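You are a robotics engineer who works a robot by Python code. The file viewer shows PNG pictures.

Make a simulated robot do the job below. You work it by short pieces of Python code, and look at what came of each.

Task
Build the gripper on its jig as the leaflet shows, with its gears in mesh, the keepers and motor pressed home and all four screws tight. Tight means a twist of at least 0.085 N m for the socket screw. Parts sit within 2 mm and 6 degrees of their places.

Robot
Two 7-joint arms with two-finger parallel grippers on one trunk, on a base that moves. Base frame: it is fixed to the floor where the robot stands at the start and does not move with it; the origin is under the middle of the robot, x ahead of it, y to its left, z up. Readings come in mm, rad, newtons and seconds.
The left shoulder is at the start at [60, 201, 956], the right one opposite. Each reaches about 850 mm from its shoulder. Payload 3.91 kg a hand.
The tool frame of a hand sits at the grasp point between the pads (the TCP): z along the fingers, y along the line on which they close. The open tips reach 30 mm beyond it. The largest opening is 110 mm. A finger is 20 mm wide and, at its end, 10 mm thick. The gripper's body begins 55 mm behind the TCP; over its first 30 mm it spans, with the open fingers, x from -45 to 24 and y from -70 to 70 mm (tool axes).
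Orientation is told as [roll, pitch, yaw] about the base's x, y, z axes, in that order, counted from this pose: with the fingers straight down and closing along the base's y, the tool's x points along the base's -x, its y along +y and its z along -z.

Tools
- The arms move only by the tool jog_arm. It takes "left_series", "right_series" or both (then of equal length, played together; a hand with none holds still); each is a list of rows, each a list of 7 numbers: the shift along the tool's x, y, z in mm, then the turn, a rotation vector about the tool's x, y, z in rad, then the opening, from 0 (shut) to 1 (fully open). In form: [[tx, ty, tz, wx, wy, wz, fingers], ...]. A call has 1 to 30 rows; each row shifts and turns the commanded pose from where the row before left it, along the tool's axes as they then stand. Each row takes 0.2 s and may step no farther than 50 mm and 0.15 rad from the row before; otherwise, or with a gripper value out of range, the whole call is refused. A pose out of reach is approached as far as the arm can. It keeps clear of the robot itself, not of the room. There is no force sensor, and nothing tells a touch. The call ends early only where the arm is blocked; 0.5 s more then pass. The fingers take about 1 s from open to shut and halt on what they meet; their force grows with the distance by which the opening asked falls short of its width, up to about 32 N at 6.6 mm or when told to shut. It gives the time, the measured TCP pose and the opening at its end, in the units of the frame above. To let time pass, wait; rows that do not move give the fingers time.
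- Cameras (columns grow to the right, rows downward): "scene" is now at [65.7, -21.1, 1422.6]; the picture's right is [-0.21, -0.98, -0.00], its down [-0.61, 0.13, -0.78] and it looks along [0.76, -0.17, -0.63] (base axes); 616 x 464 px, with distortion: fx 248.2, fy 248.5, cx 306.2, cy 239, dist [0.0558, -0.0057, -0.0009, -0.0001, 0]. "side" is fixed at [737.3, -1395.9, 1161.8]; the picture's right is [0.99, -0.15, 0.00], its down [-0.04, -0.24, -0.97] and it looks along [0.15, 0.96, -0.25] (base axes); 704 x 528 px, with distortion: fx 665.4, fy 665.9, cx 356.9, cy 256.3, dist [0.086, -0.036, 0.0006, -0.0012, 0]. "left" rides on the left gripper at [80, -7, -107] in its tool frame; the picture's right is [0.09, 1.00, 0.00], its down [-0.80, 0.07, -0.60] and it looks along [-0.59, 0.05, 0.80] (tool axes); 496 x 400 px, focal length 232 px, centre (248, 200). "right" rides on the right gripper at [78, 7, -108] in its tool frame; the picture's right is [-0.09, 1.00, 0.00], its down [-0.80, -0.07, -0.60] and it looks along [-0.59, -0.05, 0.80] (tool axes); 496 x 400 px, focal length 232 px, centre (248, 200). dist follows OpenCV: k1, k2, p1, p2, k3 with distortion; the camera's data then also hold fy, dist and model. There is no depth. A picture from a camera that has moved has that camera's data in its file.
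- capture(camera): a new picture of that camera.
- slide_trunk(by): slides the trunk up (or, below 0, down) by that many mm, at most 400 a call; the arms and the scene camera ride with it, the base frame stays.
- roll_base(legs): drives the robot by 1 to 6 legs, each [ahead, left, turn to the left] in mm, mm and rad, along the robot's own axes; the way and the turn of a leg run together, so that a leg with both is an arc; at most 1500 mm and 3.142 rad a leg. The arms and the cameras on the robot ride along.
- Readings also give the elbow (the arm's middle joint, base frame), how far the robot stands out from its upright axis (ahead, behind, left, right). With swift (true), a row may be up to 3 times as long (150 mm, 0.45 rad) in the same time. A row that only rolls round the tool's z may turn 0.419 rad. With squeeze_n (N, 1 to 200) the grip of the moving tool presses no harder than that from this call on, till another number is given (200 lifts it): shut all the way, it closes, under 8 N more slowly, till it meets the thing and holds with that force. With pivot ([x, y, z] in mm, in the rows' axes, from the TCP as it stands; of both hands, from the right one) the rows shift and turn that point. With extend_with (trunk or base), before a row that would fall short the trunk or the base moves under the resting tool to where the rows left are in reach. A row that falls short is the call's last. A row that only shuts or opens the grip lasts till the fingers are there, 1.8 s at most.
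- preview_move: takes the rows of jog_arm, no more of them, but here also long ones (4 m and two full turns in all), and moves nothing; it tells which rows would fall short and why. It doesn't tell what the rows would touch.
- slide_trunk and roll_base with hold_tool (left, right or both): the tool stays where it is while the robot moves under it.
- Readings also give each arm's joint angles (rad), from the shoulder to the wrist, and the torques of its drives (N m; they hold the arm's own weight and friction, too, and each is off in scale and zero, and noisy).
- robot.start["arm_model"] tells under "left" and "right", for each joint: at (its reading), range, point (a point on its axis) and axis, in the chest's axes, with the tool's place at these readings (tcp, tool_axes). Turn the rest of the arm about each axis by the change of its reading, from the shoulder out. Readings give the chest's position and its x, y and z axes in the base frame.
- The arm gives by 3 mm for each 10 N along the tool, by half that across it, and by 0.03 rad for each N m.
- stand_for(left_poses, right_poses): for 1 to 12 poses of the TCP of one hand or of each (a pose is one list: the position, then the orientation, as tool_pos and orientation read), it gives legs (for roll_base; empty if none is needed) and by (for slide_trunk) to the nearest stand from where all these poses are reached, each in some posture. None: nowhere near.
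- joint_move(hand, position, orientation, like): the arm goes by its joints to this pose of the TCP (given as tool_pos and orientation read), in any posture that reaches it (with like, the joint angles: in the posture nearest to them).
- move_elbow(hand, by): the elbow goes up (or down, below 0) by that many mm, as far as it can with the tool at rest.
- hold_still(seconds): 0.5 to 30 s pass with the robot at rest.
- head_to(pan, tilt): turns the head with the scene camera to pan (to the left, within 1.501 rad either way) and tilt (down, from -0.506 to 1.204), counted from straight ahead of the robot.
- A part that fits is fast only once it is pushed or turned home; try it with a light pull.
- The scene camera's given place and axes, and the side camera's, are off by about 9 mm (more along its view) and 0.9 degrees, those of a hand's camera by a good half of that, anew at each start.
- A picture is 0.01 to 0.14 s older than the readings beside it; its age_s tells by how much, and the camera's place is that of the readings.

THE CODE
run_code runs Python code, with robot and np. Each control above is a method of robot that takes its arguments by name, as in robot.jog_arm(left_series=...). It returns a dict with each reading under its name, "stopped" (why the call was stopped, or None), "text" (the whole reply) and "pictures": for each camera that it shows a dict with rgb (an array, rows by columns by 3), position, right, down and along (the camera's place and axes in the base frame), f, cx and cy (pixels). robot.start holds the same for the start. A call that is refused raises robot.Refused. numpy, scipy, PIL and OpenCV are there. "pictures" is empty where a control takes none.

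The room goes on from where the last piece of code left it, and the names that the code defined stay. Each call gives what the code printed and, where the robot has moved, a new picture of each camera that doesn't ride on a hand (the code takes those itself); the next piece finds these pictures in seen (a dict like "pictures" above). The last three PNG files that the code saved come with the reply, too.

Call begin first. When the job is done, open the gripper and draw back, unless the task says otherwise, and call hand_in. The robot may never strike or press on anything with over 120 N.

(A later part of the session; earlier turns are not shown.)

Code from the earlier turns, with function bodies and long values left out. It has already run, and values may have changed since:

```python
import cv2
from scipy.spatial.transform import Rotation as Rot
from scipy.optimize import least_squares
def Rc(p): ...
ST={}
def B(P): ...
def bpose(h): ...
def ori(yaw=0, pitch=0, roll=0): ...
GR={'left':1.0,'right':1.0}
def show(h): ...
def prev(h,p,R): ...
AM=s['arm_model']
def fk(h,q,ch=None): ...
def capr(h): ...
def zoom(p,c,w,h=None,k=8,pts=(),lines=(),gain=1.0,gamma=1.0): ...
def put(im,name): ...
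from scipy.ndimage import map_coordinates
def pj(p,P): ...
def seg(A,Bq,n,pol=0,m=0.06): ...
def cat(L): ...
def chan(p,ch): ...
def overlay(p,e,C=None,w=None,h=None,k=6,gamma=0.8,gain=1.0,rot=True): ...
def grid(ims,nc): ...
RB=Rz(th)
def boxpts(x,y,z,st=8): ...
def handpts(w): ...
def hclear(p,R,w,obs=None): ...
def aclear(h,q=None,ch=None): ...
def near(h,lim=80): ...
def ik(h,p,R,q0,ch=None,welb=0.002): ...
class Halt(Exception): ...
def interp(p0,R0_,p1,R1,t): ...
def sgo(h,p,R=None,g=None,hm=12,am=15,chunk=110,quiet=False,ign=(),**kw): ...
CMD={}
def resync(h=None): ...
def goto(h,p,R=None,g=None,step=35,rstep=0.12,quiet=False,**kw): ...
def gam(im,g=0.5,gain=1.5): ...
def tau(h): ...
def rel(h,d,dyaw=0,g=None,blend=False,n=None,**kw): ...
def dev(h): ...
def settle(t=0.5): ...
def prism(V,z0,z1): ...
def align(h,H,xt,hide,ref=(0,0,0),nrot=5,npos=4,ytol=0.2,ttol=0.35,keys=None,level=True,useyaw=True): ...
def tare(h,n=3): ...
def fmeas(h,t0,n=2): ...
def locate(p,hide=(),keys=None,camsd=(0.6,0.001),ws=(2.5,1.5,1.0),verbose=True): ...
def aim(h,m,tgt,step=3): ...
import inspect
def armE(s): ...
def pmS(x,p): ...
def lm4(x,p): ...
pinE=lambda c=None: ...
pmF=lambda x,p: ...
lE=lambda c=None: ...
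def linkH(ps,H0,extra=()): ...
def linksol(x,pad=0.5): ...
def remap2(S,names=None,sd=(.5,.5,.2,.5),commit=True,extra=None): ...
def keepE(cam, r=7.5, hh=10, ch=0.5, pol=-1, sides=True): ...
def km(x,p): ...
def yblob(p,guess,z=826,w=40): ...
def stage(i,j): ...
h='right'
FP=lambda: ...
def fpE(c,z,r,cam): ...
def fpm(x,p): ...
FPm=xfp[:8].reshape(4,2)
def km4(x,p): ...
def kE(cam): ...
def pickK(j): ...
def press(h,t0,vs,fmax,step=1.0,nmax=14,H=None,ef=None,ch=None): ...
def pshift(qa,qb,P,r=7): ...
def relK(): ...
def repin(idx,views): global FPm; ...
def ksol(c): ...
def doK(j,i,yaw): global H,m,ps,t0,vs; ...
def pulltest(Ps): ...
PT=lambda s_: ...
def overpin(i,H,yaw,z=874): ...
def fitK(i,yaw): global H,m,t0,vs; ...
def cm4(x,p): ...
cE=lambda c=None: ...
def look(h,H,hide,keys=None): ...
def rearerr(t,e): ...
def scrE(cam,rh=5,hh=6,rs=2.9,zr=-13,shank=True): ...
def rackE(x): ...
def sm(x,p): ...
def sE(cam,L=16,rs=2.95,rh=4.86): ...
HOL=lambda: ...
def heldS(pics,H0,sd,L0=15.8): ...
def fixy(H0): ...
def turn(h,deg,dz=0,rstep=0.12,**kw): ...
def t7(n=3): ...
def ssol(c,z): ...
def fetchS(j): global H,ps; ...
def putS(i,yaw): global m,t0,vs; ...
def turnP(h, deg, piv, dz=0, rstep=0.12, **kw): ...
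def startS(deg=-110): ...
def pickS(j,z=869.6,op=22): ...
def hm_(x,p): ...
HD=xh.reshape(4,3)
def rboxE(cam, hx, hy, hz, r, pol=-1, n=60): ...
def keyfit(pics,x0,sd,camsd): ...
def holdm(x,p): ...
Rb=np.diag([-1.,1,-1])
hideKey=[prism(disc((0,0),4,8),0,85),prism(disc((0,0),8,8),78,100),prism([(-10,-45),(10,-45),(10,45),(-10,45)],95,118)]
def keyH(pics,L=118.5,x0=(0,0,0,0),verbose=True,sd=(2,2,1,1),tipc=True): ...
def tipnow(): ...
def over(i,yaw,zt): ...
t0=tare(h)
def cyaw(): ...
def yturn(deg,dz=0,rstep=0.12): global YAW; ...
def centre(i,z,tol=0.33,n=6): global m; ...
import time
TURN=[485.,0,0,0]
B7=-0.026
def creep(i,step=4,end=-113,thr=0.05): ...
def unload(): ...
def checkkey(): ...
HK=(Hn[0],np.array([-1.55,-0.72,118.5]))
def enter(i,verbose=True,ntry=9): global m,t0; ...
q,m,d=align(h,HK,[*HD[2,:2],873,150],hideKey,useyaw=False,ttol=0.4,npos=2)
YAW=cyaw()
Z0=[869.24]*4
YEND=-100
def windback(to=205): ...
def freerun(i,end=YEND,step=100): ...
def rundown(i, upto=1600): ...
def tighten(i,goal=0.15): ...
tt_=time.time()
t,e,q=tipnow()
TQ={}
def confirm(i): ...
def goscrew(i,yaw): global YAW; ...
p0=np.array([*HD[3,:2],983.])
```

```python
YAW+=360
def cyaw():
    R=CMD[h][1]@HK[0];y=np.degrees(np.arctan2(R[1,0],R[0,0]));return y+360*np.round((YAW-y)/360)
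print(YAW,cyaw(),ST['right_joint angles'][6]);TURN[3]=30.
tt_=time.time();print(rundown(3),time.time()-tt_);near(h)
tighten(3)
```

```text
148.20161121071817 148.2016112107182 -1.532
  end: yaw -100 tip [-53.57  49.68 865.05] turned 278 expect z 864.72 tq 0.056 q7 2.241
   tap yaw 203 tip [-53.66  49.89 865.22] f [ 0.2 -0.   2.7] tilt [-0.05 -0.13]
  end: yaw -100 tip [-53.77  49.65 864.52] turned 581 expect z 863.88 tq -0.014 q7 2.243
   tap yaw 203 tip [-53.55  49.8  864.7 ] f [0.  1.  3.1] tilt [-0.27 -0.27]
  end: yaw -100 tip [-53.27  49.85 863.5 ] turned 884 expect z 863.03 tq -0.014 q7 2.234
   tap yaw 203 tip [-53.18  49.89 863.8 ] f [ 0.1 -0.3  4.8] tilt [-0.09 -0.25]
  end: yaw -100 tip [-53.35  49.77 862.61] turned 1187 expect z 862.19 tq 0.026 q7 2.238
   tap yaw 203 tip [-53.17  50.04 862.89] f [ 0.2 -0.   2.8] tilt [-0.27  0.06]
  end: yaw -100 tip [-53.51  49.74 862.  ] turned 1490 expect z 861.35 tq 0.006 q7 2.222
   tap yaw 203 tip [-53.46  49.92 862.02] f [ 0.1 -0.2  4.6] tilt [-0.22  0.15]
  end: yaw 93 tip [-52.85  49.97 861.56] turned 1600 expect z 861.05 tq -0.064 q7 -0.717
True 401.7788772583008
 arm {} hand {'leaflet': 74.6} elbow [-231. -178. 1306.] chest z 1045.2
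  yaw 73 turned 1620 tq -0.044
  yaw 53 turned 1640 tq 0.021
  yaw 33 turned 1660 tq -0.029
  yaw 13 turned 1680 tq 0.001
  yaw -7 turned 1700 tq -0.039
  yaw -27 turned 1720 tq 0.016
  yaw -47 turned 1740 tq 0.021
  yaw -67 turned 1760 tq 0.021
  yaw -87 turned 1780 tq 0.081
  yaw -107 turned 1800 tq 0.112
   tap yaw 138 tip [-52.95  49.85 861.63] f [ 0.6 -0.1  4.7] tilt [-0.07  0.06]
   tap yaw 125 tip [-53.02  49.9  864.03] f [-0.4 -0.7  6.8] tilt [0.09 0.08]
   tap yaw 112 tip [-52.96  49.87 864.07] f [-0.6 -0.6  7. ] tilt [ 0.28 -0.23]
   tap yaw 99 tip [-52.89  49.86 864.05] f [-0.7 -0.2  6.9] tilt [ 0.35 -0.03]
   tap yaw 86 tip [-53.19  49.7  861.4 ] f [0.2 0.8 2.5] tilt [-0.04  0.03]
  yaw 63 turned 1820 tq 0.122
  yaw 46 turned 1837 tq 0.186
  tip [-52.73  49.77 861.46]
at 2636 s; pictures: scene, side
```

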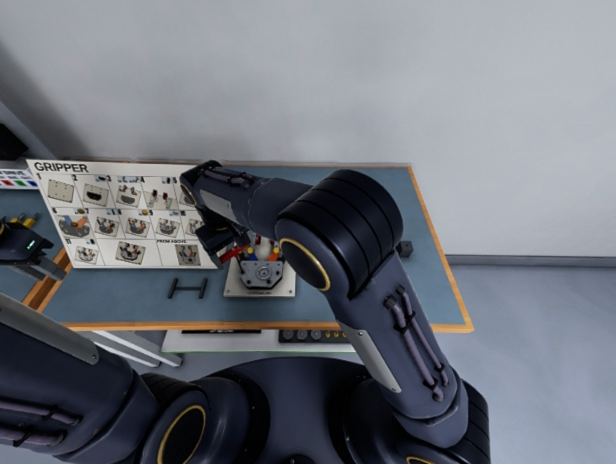

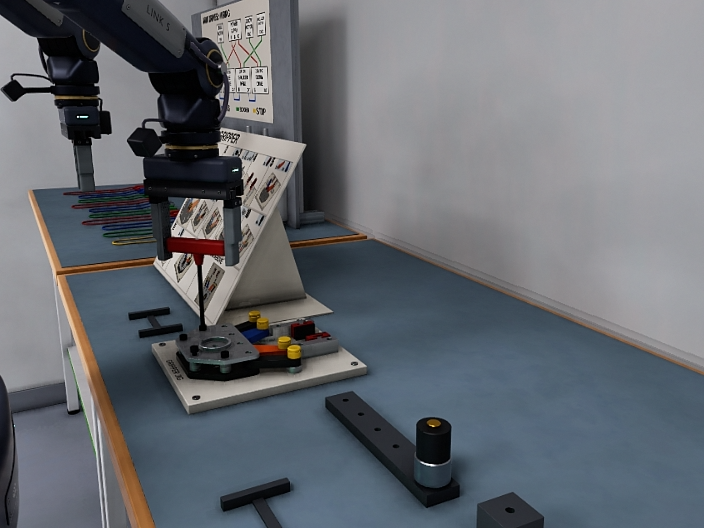

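```python
confirm(3)
def enter(i,verbose=True,ntry=9):
    global t0,m
    zt=HD[i,2]+ZB;t,e=centre(i,zt+1.8);t0=tare(h,2);tot=0
    for k in range(ntry):
        aim(h,m,[*HD[i,:2],zt-2.6],step=1.5);f_=fmeas(h,t0,1);t,e,q=tipnow()
        if f_[2]<1.6:
            for j in range(4):
                rel(h,[0,0,-1.3],step=2);f_=fmeas(h,t0,1);t,e,q=tipnow()
                if f_[2]>1.6 or t[2]<zt-6: break
        print('   tap yaw',round(YAW),'tip',t.round(2),'f',f_.round(1),'tilt',e[1:].round(2))
        if t[2]<zt-6: raise Halt('missed the head')
        if t[2]<zt-2.5: return t[2]
        aim(h,m,[*HD[i,:2],zt+1.5],step=2);yturn(-13);t,e=centre(i,zt+1.5,n=3)
    raise Halt('no entry')
ZB=0.3
goscrew(1,200);z_=enter(1);TURN[1]=30.
tt_=time.time();print(rundown(1),time.time()-tt_);near(h)
tighten(1)
```

```text
screw 3 loaded 0.13 backed -0.03 free -0.03 twist 0.16 lift f [-0.2 -0.1 -5.6]
 arm {} hand {} elbow [-211. -282. 1331.] chest z 1045.5
 off [ 0.46  0.11 -1.78] yaw 0 tilt [-0.   -0.15] n 292
 mean off [0.21 0.08 0.06] scatter [0.21 0.08 0.06] last [0.43 0.17 0.13] yaw [-159.91    0.     -0.18]
   tap yaw 200 tip [-83.45 -27.81 868.95] f [-0.8  0.   4. ] tilt [-0.09 -0.25]
   tap yaw 187 tip [-83.44 -28.06 866.42] f [-0.1  3.8  2.4] tilt [ 0.2 -0.5]
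  end: yaw -100 tip [-83.61 -28.37 865.34] turned 317 expect z 864.61 tq -0.014 q7 2.054
   tap yaw 203 tip [-83.57 -28.19 865.3 ] f [-1.8 -0.2  4.1] tilt [0.15 0.14]
  end: yaw -100 tip [-83.5  -28.65 864.06] turned 620 expect z 863.77 tq 0.036 q7 2.047
   tap yaw 203 tip [-83.58 -28.24 864.45] f [-0.3 -0.1  4.9] tilt [0.25 0.19]
  end: yaw -100 tip [-83.51 -28.59 863.18] turned 923 expect z 862.93 tq 0.016 q7 2.037
   tap yaw 203 tip [-83.47 -28.26 863.62] f [-0.9  0.4  4.5] tilt [0.31 0.22]
  end: yaw -100 tip [-83.45 -28.74 862.27] turned 1226 expect z 862.08 tq -0.004 q7 2.028
   tap yaw 203 tip [-83.48 -28.2  862.84] f [-0.1 -0.1  3. ] tilt [0.26 0.26]
  end: yaw -100 tip [-83.49 -28.49 861.77] turned 1529 expect z 861.24 tq 0.046 q7 2.009
   tap yaw 203 tip [-83.47 -28.31 862.15] f [0.  1.3 1.8] tilt [0.3  0.28]
  end: yaw 132 tip [-83.   -27.98 862.06] turned 1600 expect z 861.05 tq 0.026 q7 -1.382
True 417.1274070739746
 arm {} hand {} elbow [-249. -243. 1344.] chest z 1045.0
  yaw 112 turned 1620 tq -0.004
  yaw 92 turned 1640 tq -0.049
  yaw 72 turned 1660 tq -0.039
  yaw 52 turned 1680 tq -0.029
  yaw 32 turned 1700 tq -0.024
  yaw 12 turned 1720 tq -0.029
  yaw -8 turned 1740 tq -0.034
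  yaw -28 turned 1760 tq 0.011
  yaw -48 turned 1780 tq 0.026
  yaw -68 turned 1800 tq 0.11
  yaw -88 turned 1820 tq 0.178
  tip [-83.71 -28.13 861.48]
at 2810 s; pictures: scene, side
```

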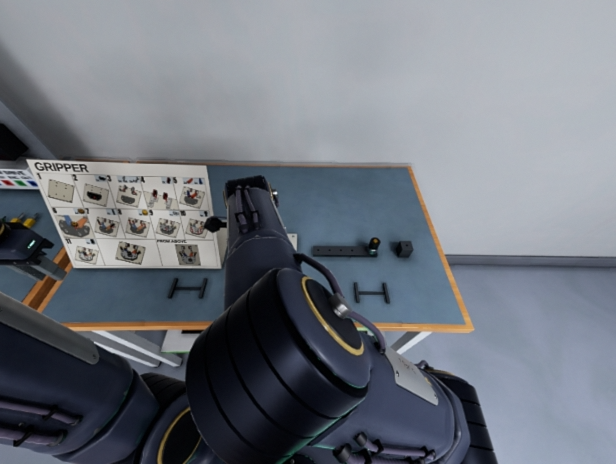

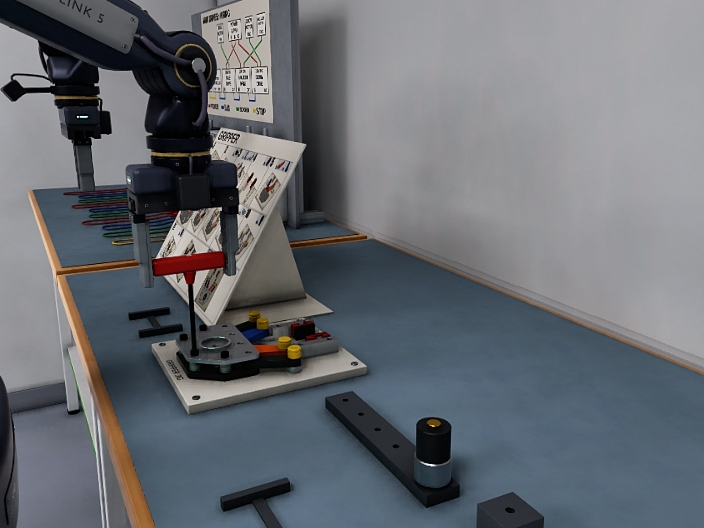

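```python
confirm(1);ZB=0.6
def retight(i,goal=0.15,step=4,nmax=14):
    HD[i,2]=864.45;goscrew(i,110);enter(i);L=[]
    for k in range(nmax):
        yturn(-step);tq=t7(2)-B7
        if tq>goal-0.03: tq=(2*tq+3*(t7(3)-B7))/5
        L.append(round(tq,3))
        if tq>goal: break
    print('  steps',L);confirm(i)
retight(0)
```

```text
screw 1 loaded 0.113 backed 0.0 free 0.037 twist 0.077 lift f [ 2.7  0.6 -6.3]
cmd/meas differ [-6.359  0.54   1.191]
 arm {} hand {} elbow [-261. -251. 1347.] chest z 1046.3
 off [-11.95   1.85  -4.99] yaw 0 tilt [ 1.06 -5.62] n 385
 off [-2.17 -1.46 -3.02] yaw 0 tilt [-0.41 -0.13] n 412
 mean off [-0.54 -0.04 -0.34] scatter [0.54 0.04 0.32] last [-1.09 -0.08 -0.65] yaw [109.75  -0.27  -0.43]
   tap yaw 110 tip [-52.81 -49.83 858.65] f [-0.3 -0.1  0.1] tilt [-0.    0.01]
Traceback (most recent call last):
  File "code186", line 10, in <module>
    retight(0)
    ~~~~~~~^^^
  File "code186", line 3, in retight
    HD[i,2]=864.45;goscrew(i,110);enter(i);L=[]
                                  ~~~~~^^^
  File "code185", line 12, in enter
    if t[2]<zt-6: raise Halt('missed the head')
                  ^^^^^^^^^^^^^^^^^^^^^^^^^^^^^
Halt: missed the head
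at 2842 s; pictures: scene, side
```

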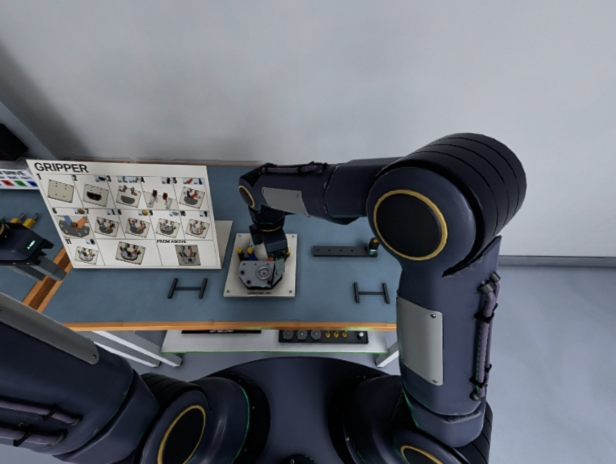

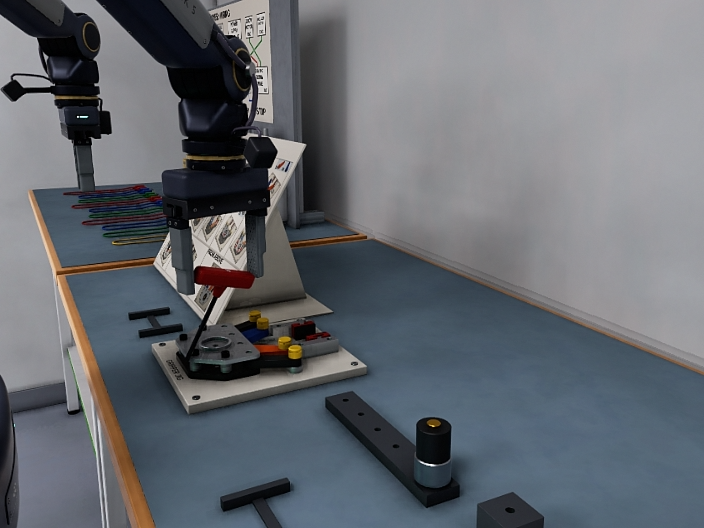

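```python
show(h);print(ST['right_width'],dev(h),fmeas(h,t0).round(1),t7(2))
p=capr(h);put(cv2.resize(gam(np.rot90(p['rgb'],2),0.7,1.15),None,fx=3.2,fy=3.2,interpolation=cv2.INTER_CUBIC),'a.png')
sp=robot.capture(camera='side')['pictures']['side'];put(gam(zoom(sp,(230,310),160,170,k=6),0.7,1.2),'b.png')
```

```text
right p [-52.1  -51.21 976.2 ] yaw,pitch,roll [109.8   -0.23   0.4 ] w 84.6 q [-0.888, 0.745, -0.241, 1.599, -0.122, 1.047, -1.147]
84.6 [ 7.226 -0.371 -0.036] [-0.2 -0.2  0.1] -0.015
at 2844 s; pictures: scene, side, a.png, b.png
```

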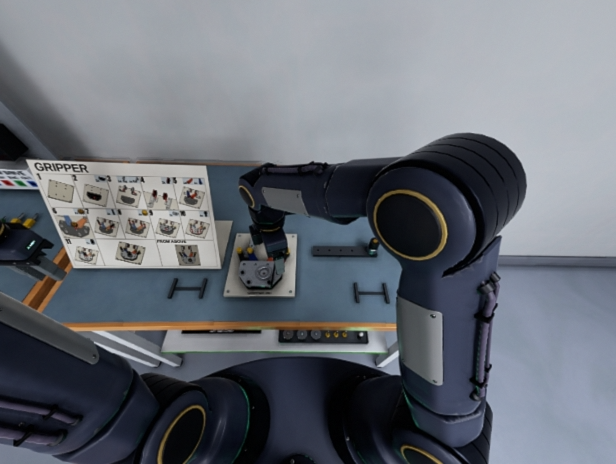

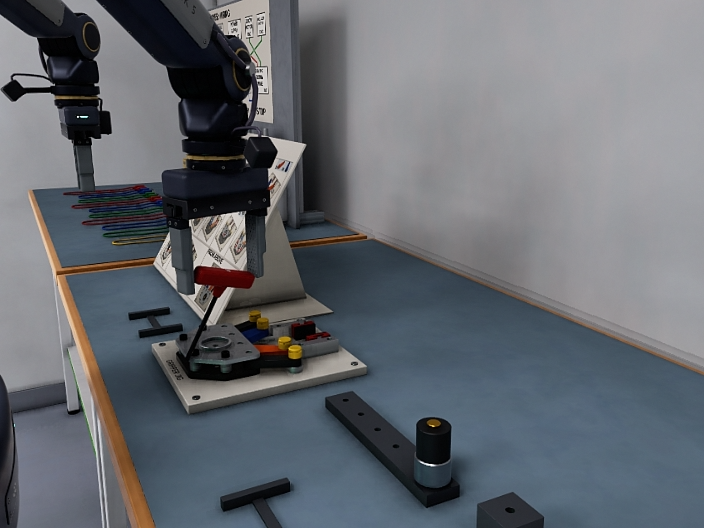

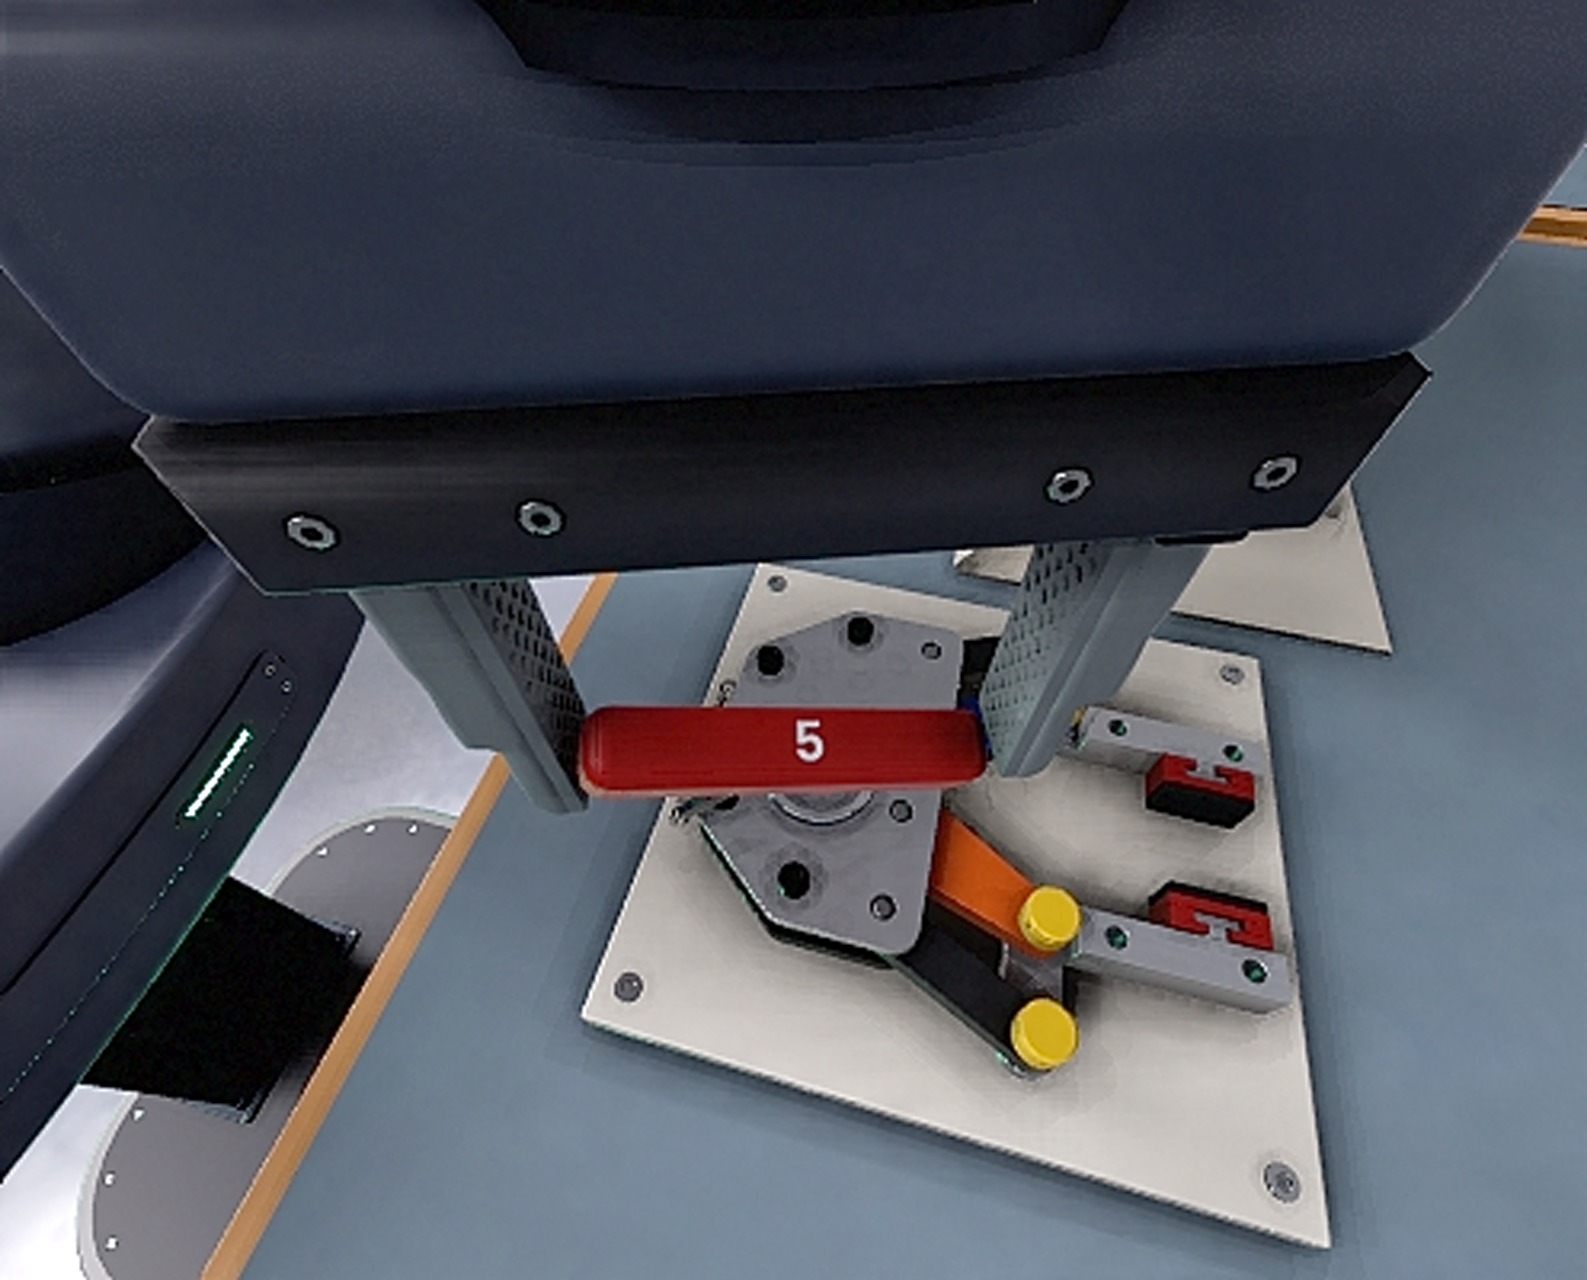

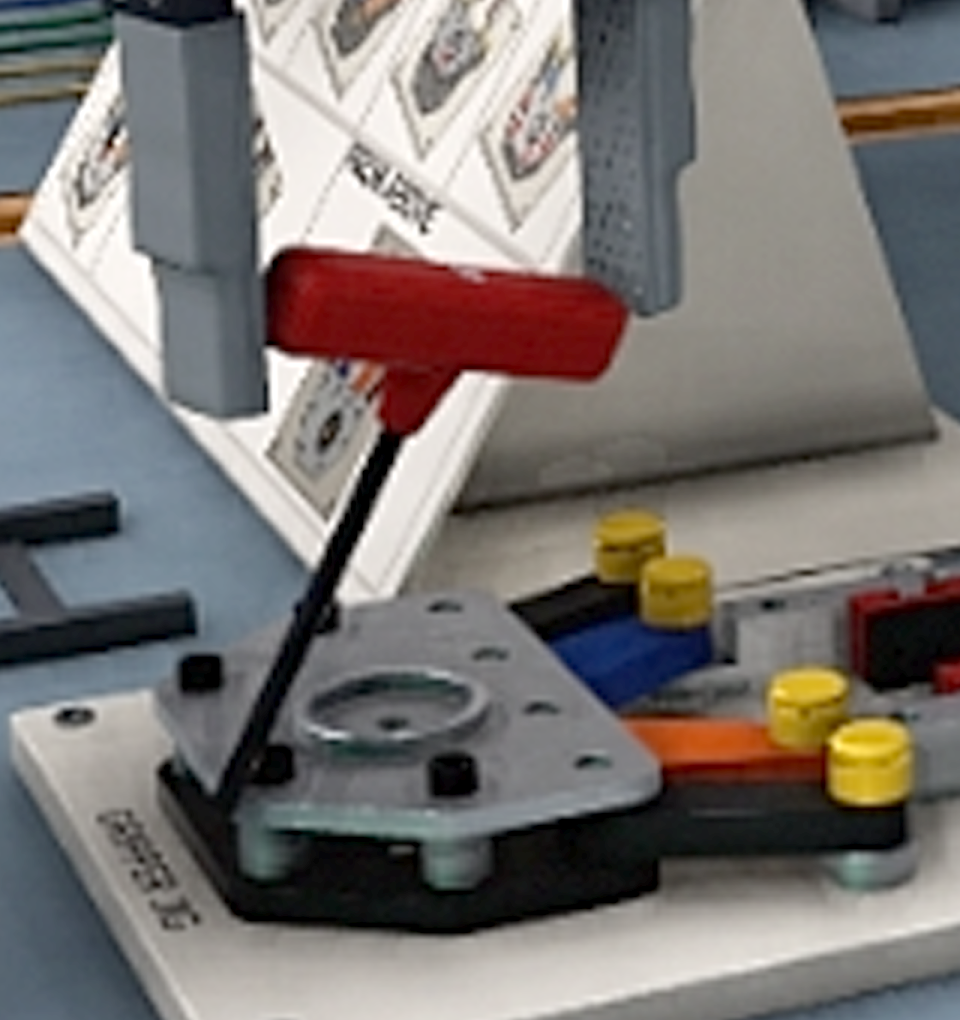

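```python
pT=p;sT=sp
q=locate(p,[prism([(-25,-50),(25,-50),(25,50),(-25,50)],0,45)@p['ftR'].T+p['ftp']],['jig'],camsd=(0.7,0.002))
print({k:(v if np.size(v)<10 else np.shape(v)) for k,v in sp.items() if not k.startswith('_')})
put(grid([gam(np.rot90(zoom(p,(496-690/3.2,400-800/3.2),60,50,k=14),2),0.7,1.2),gam(zoom(sp,(188,345),60,50,k=14),0.6,1.3)],2),'a.png')
```

```text
located: n 163 med 0.14 shift [-0.73 -0.25  0.61] [0.6 0.6 0.6]
{'position': array([  737.3, -1395.9,  1161.8]), 'right': array([ 0.989, -0.151,  0.   ]), 'down': array([-0.037, -0.243, -0.969]), 'along': array([ 0.146,  0.958, -0.245]), 'f': 665.4, 'cx': 356.9, 'cy': 256.3, 'fy': 665.9, 'dist': array([ 0.086, -0.036,  0.001, -0.001,  0.   ]), 'model': 'radial', 'age_s': 0.036, 'rgb': (528, 704, 3)}
at 2844 s; pictures: a.png
```

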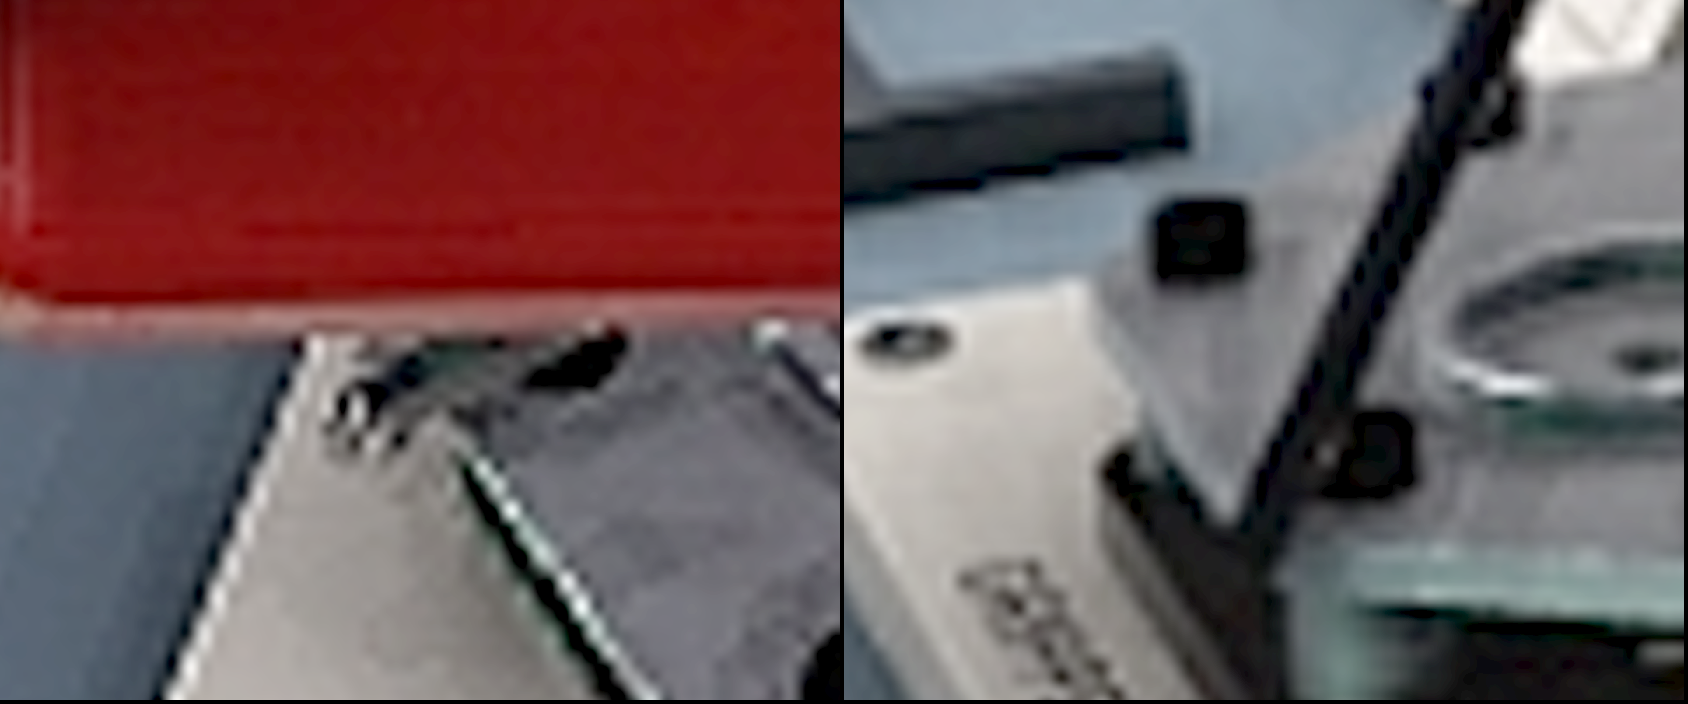

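```python
def sidepic(sp):
    K=np.array([[sp['f'],0,sp['cx']],[0,sp['fy'],sp['cy']],[0,0,1]]);im=cv2.undistort(sp['rgb'],K,np.array(sp['dist']))
    Rs=RB.T@Rc(sp);c=B(sp['position'])
    return dict(rgb=im,position=c,right=Rs[:,0],down=Rs[:,1],along=Rs[:,2],f=sp['f'],cx=sp['cx'],cy=sp['cy'],K=K)
s2=sidepic(sp)
def spx(X,Y):
    u=np.array([[[150+(X+.5)/6-.5,225+(Y+.5)/6-.5]]]);return cv2.undistortPoints(u,s2['K'],np.array(sp['dist']),P=s2['K'])[0,0]
kn=[([*HD[2,:2],864.5],(201,660)),([*HD[1,:2],864.5],(275,750)),([*HD[0,:2],864.5],(452,760)),([*FPm[0],862],(870,735)),([*FPm[1],862],(808,687)),([*FPm[2],862],(676,570)),([*FPm[3],862],(630,525))]
res=np.array([spx(*u)-pj(s2,np.array(P_)) for P_,u in kn]);print(res.round(2));so_=res.mean(0)
def keypose(x): return q['ftR']@Rb@Rot.from_rotvec(x[3:]).as_matrix(),q['ftp']+q['ftR']@x[:3]   # origin: handle centre, y along the bar, z up
Rb=np.diag([-1.,1,-1])
def rs(x):
    R,t=keypose(x);P_=lambda v:t+R@np.array(v,float)
    r=[*(pj(q,P_([0,0,9.2]))-[495.5-808/3.2,399.5-742/3.2]),*(pj(q,P_([0,0,-109]))-[495.5-212,399.5-253.9])*0.5]
    r+=[*(pj(s2,P_([0,0,0]))+so_-spx(447,315)),*(pj(s2,P_([0,0,-110]))+so_-spx(222,806))*0.7]
    a_,b_=pj(s2,P_([0,0,-20]))+so_,pj(s2,P_([0,0,-100]))+so_;n_=(b_-a_)[::-1]*[1,-1];n_/=np.linalg.norm(n_);r+=[(spx(395,435)-a_)@n_]
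    r+=[*(pj(q,P_([0,41,2]))-[495.5-585/3.2,399.5-750/3.2])*0.3,*(pj(q,P_([0,-41,2]))-[495.5-985/3.2,399.5-742/3.2])*0.3] if (pj(q,P_([0,41,0]))[0]>pj(q,P_([0,-41,0]))[0]) else [0]*4
    return np.array(r)
o=least_squares(rs,[0,0,30,0.3,0,0]);o2=least_squares(rs,[0,0,30,-0.3,0,0]);o=min(o,o2,key=lambda s:s.cost);print(o.x.round(3),o.fun.round(1))
RK,tK=keypose(o.x);print('handle',tK.round(1),'tip',(tK-RK[:,2]*110).round(1),'axis',RK[:,2].round(3),'tilt',np.degrees(np.arccos(RK[2,2])).round(1))
for sg in(1,-1): print('end in tool',((tK+RK@[0,sg*41.6,0]-q['ftp'])@q['ftR']).round(1))
show('left')
```

```text
[[ 0.15  4.35]
 [ 1.42  4.53]
 [ 0.59  4.57]
 [ 1.16  4.02]
 [ 0.41  4.62]
 [-0.39  3.56]
 [ 0.14  2.94]]
[ 3.897  0.043 21.383  0.318 -0.313  0.045] [-0.3 -0.1 -0.7 -0.1  0.1 -0.4 -0.2  0.3  0.5 -0.1 -0.2  1.3 -0.5]
handle [-51.  -54.8 956. ] tip [-95.2 -36.6 857. ] axis [ 0.402 -0.166  0.901] tilt 25.8
end in tool [ 7.8 39.5  8.9]
end in tool [  0.  -39.4  33.9]
left p [-139.64  400.28 1028.7 ] yaw,pitch,roll [ 0.08  0.11 -0.11] w 27.0 q [-0.25, 0.215, -1.166, 1.627, -0.023, 1.154, -0.881]
at 2844 s; pictures: none, as the robot has not moved
```

```python
from scipy.spatial import cKDTree
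def caps(hh,qq,ch=None):
    p_,R_,pts_,_=fk(hh,qq,ch);t=np.linspace(0,1,25)[:,None]
    return [(pts_[1]+(pts_[3]-pts_[1])*t,58),(pts_[3]+(pts_[5]-pts_[3])*t,52),(pts_[5]+(p_-125*R_[:,2]-pts_[5])*t,48)]
qR=np.array(ST['right_joint angles']);qL=np.array(ST['left_joint angles']);pR,RR=bpose('right')
HPr=handpts(84.6);HPl=handpts(26);hb=boxpts((-8,8),(-42,42),(-10,10),4)
def evalL(dz,az,el,sg,q0,db=0):
    off=np.array([0,db,dz]);d=np.array([np.cos(el)*np.cos(az),np.cos(el)*np.sin(az),-np.sin(el)]);ax=RK[:,2]
    if abs(d@ax)>0.7: return None
    y=sg*np.cross(ax,d);y/=np.linalg.norm(y);R=np.c_[np.cross(y,d),y,d];G=tK+off-42*ax;P=G-14*d
    L=HPl@R.T+P;Rr=np.vstack([HPr@RR.T+pR+off]);tr=cKDTree(Rr)
    c={'hand':tr.query(L)[0].min(),'bar':cKDTree(hb@RK.T+tK+off).query(L)[0].min()+15,'low':L[:,2].min()-866,'obs':min(hclear(P,R,26).values())}
    if min(c.values())<12: return None
    qq,e=ik('left',P,R,q0,welb=0.001)
    if e>0.5: return None
    qr,_=ik('right',pR+off,RR,qR,welb=0);CL=caps('left',qq);CR_=caps('right',qr)
    c['arms']=min(min(cKDTree(a_).query(b_)[0].min()-ra-rb for a_,ra in CR_ for b_,rb in CL),min(tr.query(b_)[0].min()-rb for b_,rb in CL),min(cKDTree(a_).query(L)[0].min()-ra for a_,ra in CR_))
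    c['aobs']=min(aclear('left',qq).values());lo,hi=np.array(AM['left']['range']).T;c['lim']=100*min((qq-lo).min(),(hi-qq).min())
    return min(c.values()),dz,round(np.degrees(az)),round(np.degrees(el)),sg,{k:round(float(v)) for k,v in c.items()},qq.round(2),P,R
RES=[]
for dz in(0,60):
  for az in np.radians([-110,-90,-70,-50,-30]):
    for el in np.radians([0,12,25,38]):
      for sg in(1,-1):
        r_=evalL(dz,az,el,sg,qL)
        if r_: RES.append(r_)
RES.sort(key=lambda r:-r[0])
for r_ in RES[:14]: print(r_[1:7],'x',r_[8][:,0].round(2))
```

```text
(60, -110, 12, 1, {'hand': 14, 'bar': 31, 'low': 34, 'obs': 45, 'arms': 57, 'aobs': 23, 'lim': 35}, array([-0.19,  0.78, -0.5 ,  1.8 ,  1.01,  1.66, -2.2 ])) x [-0.35  0.33 -0.88]
(60, -90, 0, -1, {'hand': 13, 'bar': 34, 'low': 42, 'obs': 61, 'arms': 85, 'aobs': 37, 'lim': 36}, array([-0.08,  0.79, -0.49,  2.03,  1.31,  1.65,  0.7 ])) x [0.41 0.   0.91]
at 2844 s; pictures: none, as the robot has not moved
```

```python
src=inspect.getsource(evalL).replace('G=tK+off-42*ax','G=tK+off-GD*ax');exec(src)
RES=[]
for GD in(52,62):
 for dz in(70,110):
  for az in np.radians([-110,-95,-80,-65]):
    for el in np.radians([-10,0,12]):
      for sg in(1,-1):
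        r_=evalL(dz,az,el,sg,np.array([-0.1,0.8,-0.5,1.9,1.2,1.6,0.7 if sg<0 else -2.2]))
        if r_: RES.append(r_+(GD,))
RES.sort(key=lambda r:-r[0])
for r_ in RES[:14]: print(r_[9],r_[1:7],'x',r_[8][:,0].round(2))
```

```text
62 (70, -80, 0, -1, {'hand': 29, 'bar': 54, 'low': 35, 'obs': 82, 'arms': 106, 'aobs': 79, 'lim': 42}, array([-0.05,  0.77, -0.49,  2.18,  1.44,  1.59,  0.54])) x [0.37 0.07 0.93]
62 (110, -80, 0, 1, {'hand': 29, 'bar': 54, 'low': 39, 'obs': 101, 'arms': 106, 'aobs': 86, 'lim': 40}, array([-0.16,  0.64, -0.58,  2.2 ,  1.44,  1.61, -2.49])) x [-0.37 -0.07 -0.93]
62 (110, -80, 0, -1, {'hand': 29, 'bar': 54, 'low': 75, 'obs': 100, 'arms': 106, 'aobs': 86, 'lim': 40}, array([-0.16,  0.64, -0.58,  2.21,  1.44,  1.61,  0.65])) x [0.37 0.07 0.93]
62 (70, -65, 0, -1, {'hand': 28, 'bar': 53, 'low': 39, 'obs': 98, 'arms': 102, 'aobs': 123, 'lim': 29}, array([-0.06,  0.75, -0.5 ,  2.37,  1.7 ,  1.57,  0.29])) x [0.28 0.13 0.95]
62 (70, -95, 12, -1, {'hand': 28, 'bar': 56, 'low': 49, 'obs': 64, 'arms': 72, 'aobs': 41, 'lim': 50}, array([-0.17,  0.7 , -0.55,  2.02,  1.18,  1.51,  0.82])) x [ 0.4  -0.22  0.89]
62 (110, -95, 12, 1, {'hand': 28, 'bar': 56, 'low': 66, 'obs': 86, 'arms': 81, 'aobs': 67, 'lim': 45}, array([-0.28,  0.6 , -0.63,  2.02,  1.17,  1.55, -2.22])) x [-0.4   0.22 -0.89]
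62 (110, -95, 12, -1, {'hand': 28, 'bar': 56, 'low': 89, 'obs': 84, 'arms': 72, 'aobs': 67, 'lim': 45}, array([-0.28,  0.6 , -0.63,  2.02,  1.17,  1.55,  0.92])) x [ 0.4  -0.22  0.89]
62 (110, -95, 0, 1, {'hand': 28, 'bar': 55, 'low': 40, 'obs': 74, 'arms': 90, 'aobs': 36, 'lim': 30}, array([-0.15,  0.71, -0.54,  2.01,  1.24,  1.71, -2.33])) x [-0.42  0.04 -0.91]
62 (110, -95, 0, -1, {'hand': 28, 'bar': 55, 'low': 73, 'obs': 72, 'arms': 90, 'aobs': 36, 'lim': 30}, array([-0.15,  0.71, -0.54,  2.01,  1.24,  1.71,  0.81])) x [ 0.42 -0.04  0.91]
62 (70, -80, 12, -1, {'hand': 27, 'bar': 56, 'low': 52, 'obs': 86, 'arms': 77, 'aobs': 88, 'lim': 44}, array([-0.2 ,  0.63, -0.59,  2.21,  1.4 ,  1.4 ,  0.66])) x [ 0.4  -0.13  0.91]
62 (110, -80, 12, 1, {'hand': 27, 'bar': 56, 'low': 65, 'obs': 106, 'arms': 97, 'aobs': 106, 'lim': 44}, array([-0.35,  0.52, -0.72,  2.21,  1.38,  1.43, -2.35])) x [-0.4   0.13 -0.91]
62 (110, -80, 12, -1, {'hand': 27, 'bar': 56, 'low': 92, 'obs': 103, 'arms': 77, 'aobs': 107, 'lim': 44}, array([-0.35,  0.52, -0.72,  2.21,  1.38,  1.43,  0.8 ])) x [ 0.4  -0.13  0.91]
62 (110, -65, -10, -1, {'hand': 27, 'bar': 51, 'low': 54, 'obs': 112, 'arms': 110, 'aobs': 132, 'lim': 26}, array([-0.08,  0.75, -0.51,  2.37,  1.71,  1.75,  0.33])) x [0.23 0.29 0.93]
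62 (70, -95, 12, 1, {'hand': 28, 'bar': 56, 'low': 26, 'obs': 67, 'arms': 81, 'aobs': 41, 'lim': 50}, array([-0.17,  0.7 , -0.55,  2.02,  1.18,  1.51, -2.33])) x [-0.4   0.22 -0.89]
at 2844 s; pictures: none, as the robot has not moved
```

```python
GD=62;sol=evalL(70,np.radians(-80),np.radians(8),-1,np.array([-0.1,0.8,-0.5,1.9,1.2,1.6,0.7]));print(sol[1:7]);PLg,RLg=sol[7],sol[8]
resync('left');Pw=PLg-150*RLg[:,2]+[0,0,10];print(PLg,Pw)
p0,R0_=bpose('left');qq=qL.copy()
for t_ in np.linspace(0,1,9)[1:]:
    pi_,Ri=interp(p0,R0_,Pw,RLg,t_);qq,e=ik('left',pi_,Ri,qq,welb=0);print(round(e,1),qq.round(2),min(hclear(pi_,Ri,26).values()),min(aclear('left',qq).values()),(handpts(26)@Ri.T+pi_)[:,2].min().round())
r_=prev('left',Pw,RLg);print(r_['text'][:400] if isinstance(r_,dict) else r_)
```

```text
(70, -80, 8, -1, {'hand': 28, 'bar': 55, 'low': 46, 'obs': 85, 'arms': 88, 'aobs': 84, 'lim': 45}, array([-0.14,  0.67, -0.56,  2.2 ,  1.41,  1.47,  0.62]))
[-78.307 -30.874 972.163] [-104.101  115.41  1003.039]
0.0 [-0.21  0.35 -1.16  1.57  0.08  1.36 -0.69] 137.6 154.3 992.0
0.0 [-0.17  0.46 -1.15  1.52  0.19  1.56 -0.51] 117.4 137.3 987.0
0.0 [-0.12  0.54 -1.13  1.51  0.32  1.73 -0.33] 96.5 120.7 985.0
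0.0 [-0.09  0.61 -1.12  1.53  0.45  1.86 -0.13] 75.4 105.6 984.0
0.0 [-0.08  0.66 -1.12  1.6   0.61  1.95  0.06] 56.7 93.6 986.0
0.0 [-0.04  0.65 -1.05  1.71  0.75  1.96  0.29] 48.4 86.6 987.0
0.0 [-0.05  0.67 -1.05  1.86  0.93  1.96  0.46] 56.5 86.1 964.0
0.0 [-0.08  0.68 -1.04  2.03  1.12  1.93  0.61] 65.9 91.9 943.0
every row is in reach
every row is in reach
at 2844 s; pictures: scene, side
```

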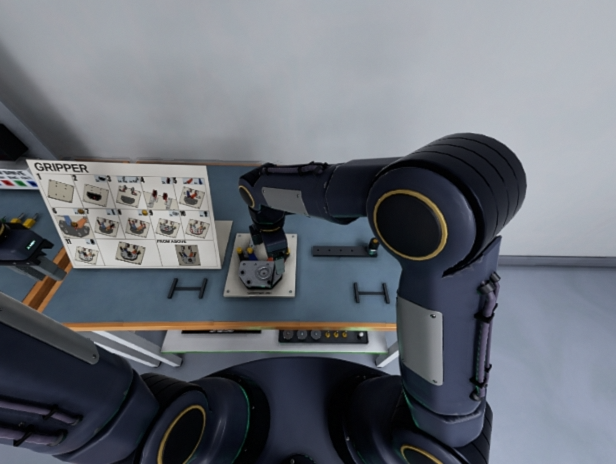

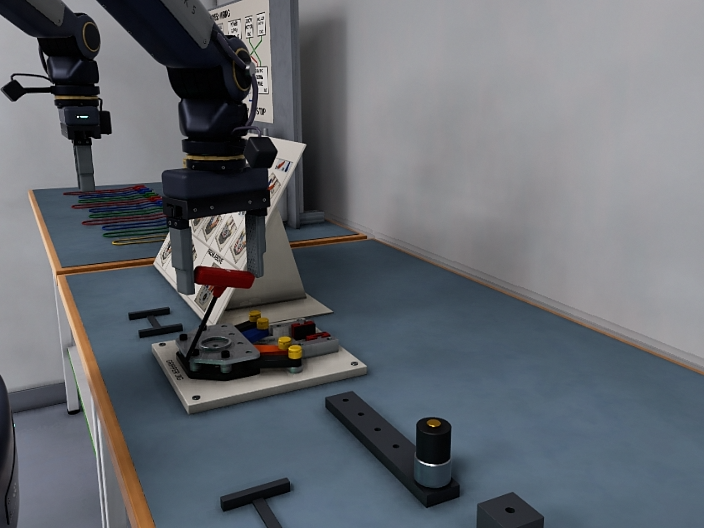

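```python
r_=goto('left',Pw,RLg,g=26/110,step=25,rstep=0.12);near('left')
pl=capr('left');p=capr('right');show('right')
def imshift(pa,pb,uv,r=7):
    A=chan(pa,None);Bm=chan(pb,None);g=np.mgrid[-r:r+1,-r:r+1].reshape(2,-1);a=map_coordinates(A,[uv[1]+g[0],uv[0]+g[1]],order=3,prefilter=False)
    return least_squares(lambda x:map_coordinates(Bm,[uv[1]+g[0]+x[1],uv[0]+g[1]+x[0]],order=3,prefilter=False)*x[2]+x[3]-a,[0,0,1,0]).x[:2].round(2)
LAB=np.array([495.5-808/3.2,399.5-742/3.2]);print('label shift',imshift(pT,p,LAB))
e=cat([seg(tK-RK[:,2]*24,tK-RK[:,2]*110,8,0,0),seg(tK-RK[:,1]*42,tK+RK[:,1]*42,5,0,0)])
put(overlay(pl,e,C=tK-RK[:,2]*50,w=200,h=200,k=5,gamma=0.8,rot=False),'a.png')
```

```text
left p [-105.44  113.93 1003.3 ] yaw,pitch,roll [169.91 -67.04  68.7 ] w 26.0 q [0.108, 0.534, -0.763, 2.035, 1.028, 1.758, 0.703]
 arm {} hand {'leafsup': 67.2} elbow [-222.  198. 1314.] chest z 1045.0
right p [-52.07 -51.11 976.3 ] yaw,pitch,roll [109.8   -0.23   0.4 ] w 84.6 q [-0.888, 0.744, -0.241, 1.597, -0.122, 1.049, -1.145]
label shift [-0.01  0.  ]
at 2849 s; pictures: scene, side, a.png
```

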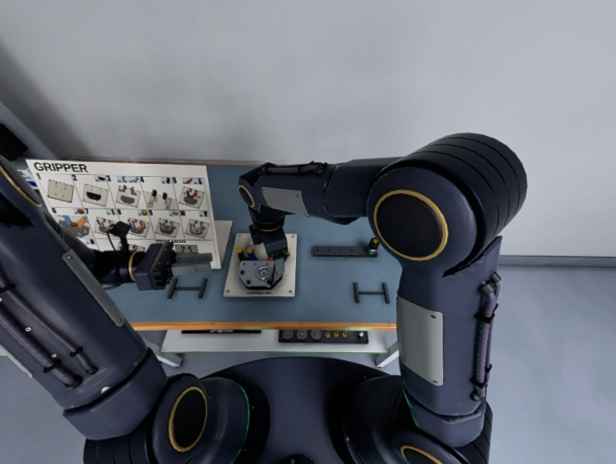

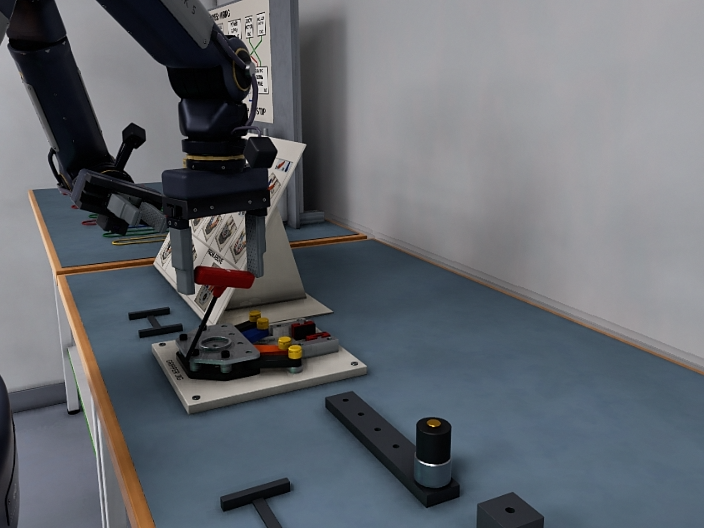

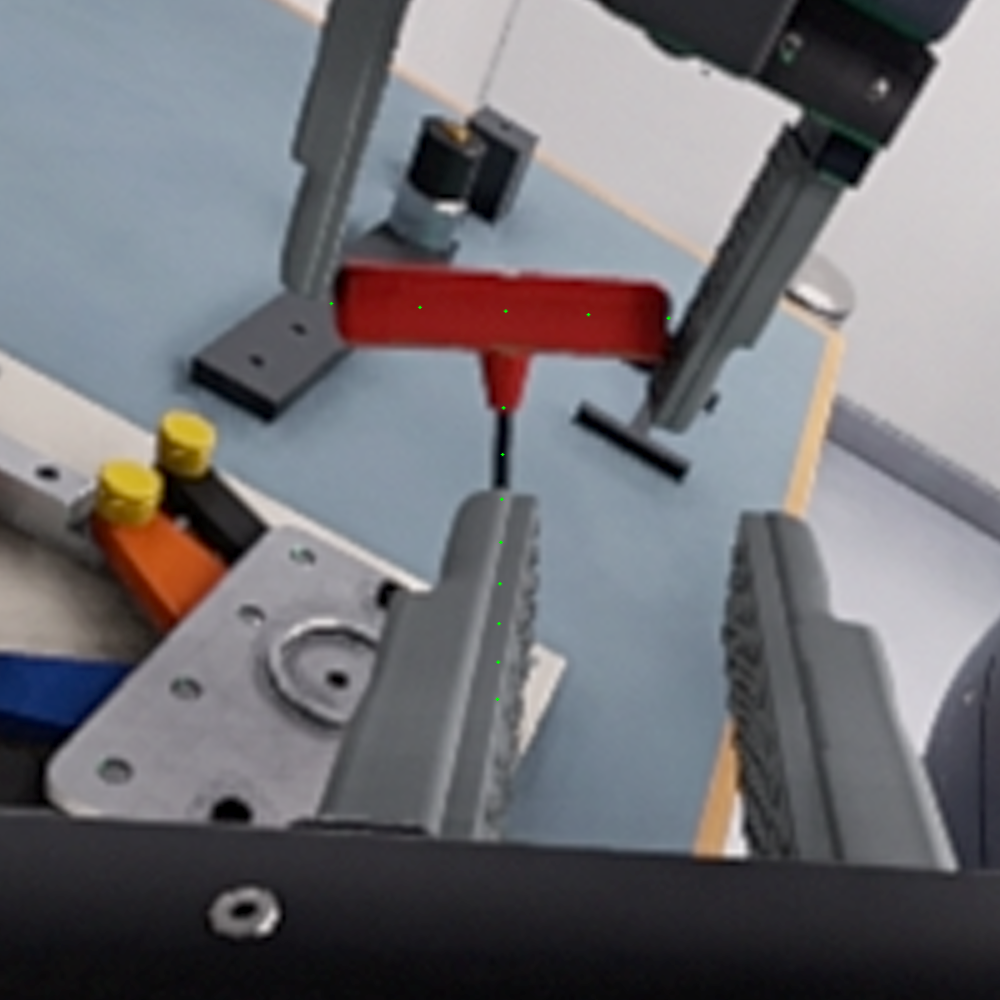

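```python
import inspect
settle()
resync('right')
show('right');show('left')
print(GR, ST['right_width'], ST['left_width'])
pr=capr('right');pl=capr('left')
print(LAB, imshift(pT,pr,LAB))
from PIL import Image
im=np.concatenate([pr['rgb'],pl['rgb']],1)
Image.fromarray(im).resize((1984,800),Image.BICUBIC).save('a.png')
```

```text
right p [-52.07 -51.11 976.3 ] yaw,pitch,roll [109.8   -0.23   0.4 ] w 84.6 q [-0.888, 0.745, -0.241, 1.597, -0.122, 1.049, -1.145]
left p [-105.51  113.74 1003.4 ] yaw,pitch,roll [170.37 -66.81  68.87] w 26.0 q [0.106, 0.534, -0.763, 2.037, 1.03, 1.759, 0.705]
{'left': 0.23636363636363636, 'right': 0} 84.6 26.0
[243.    167.625] [-0. -0.]
at 2849 s; pictures: scene, side, a.png
```

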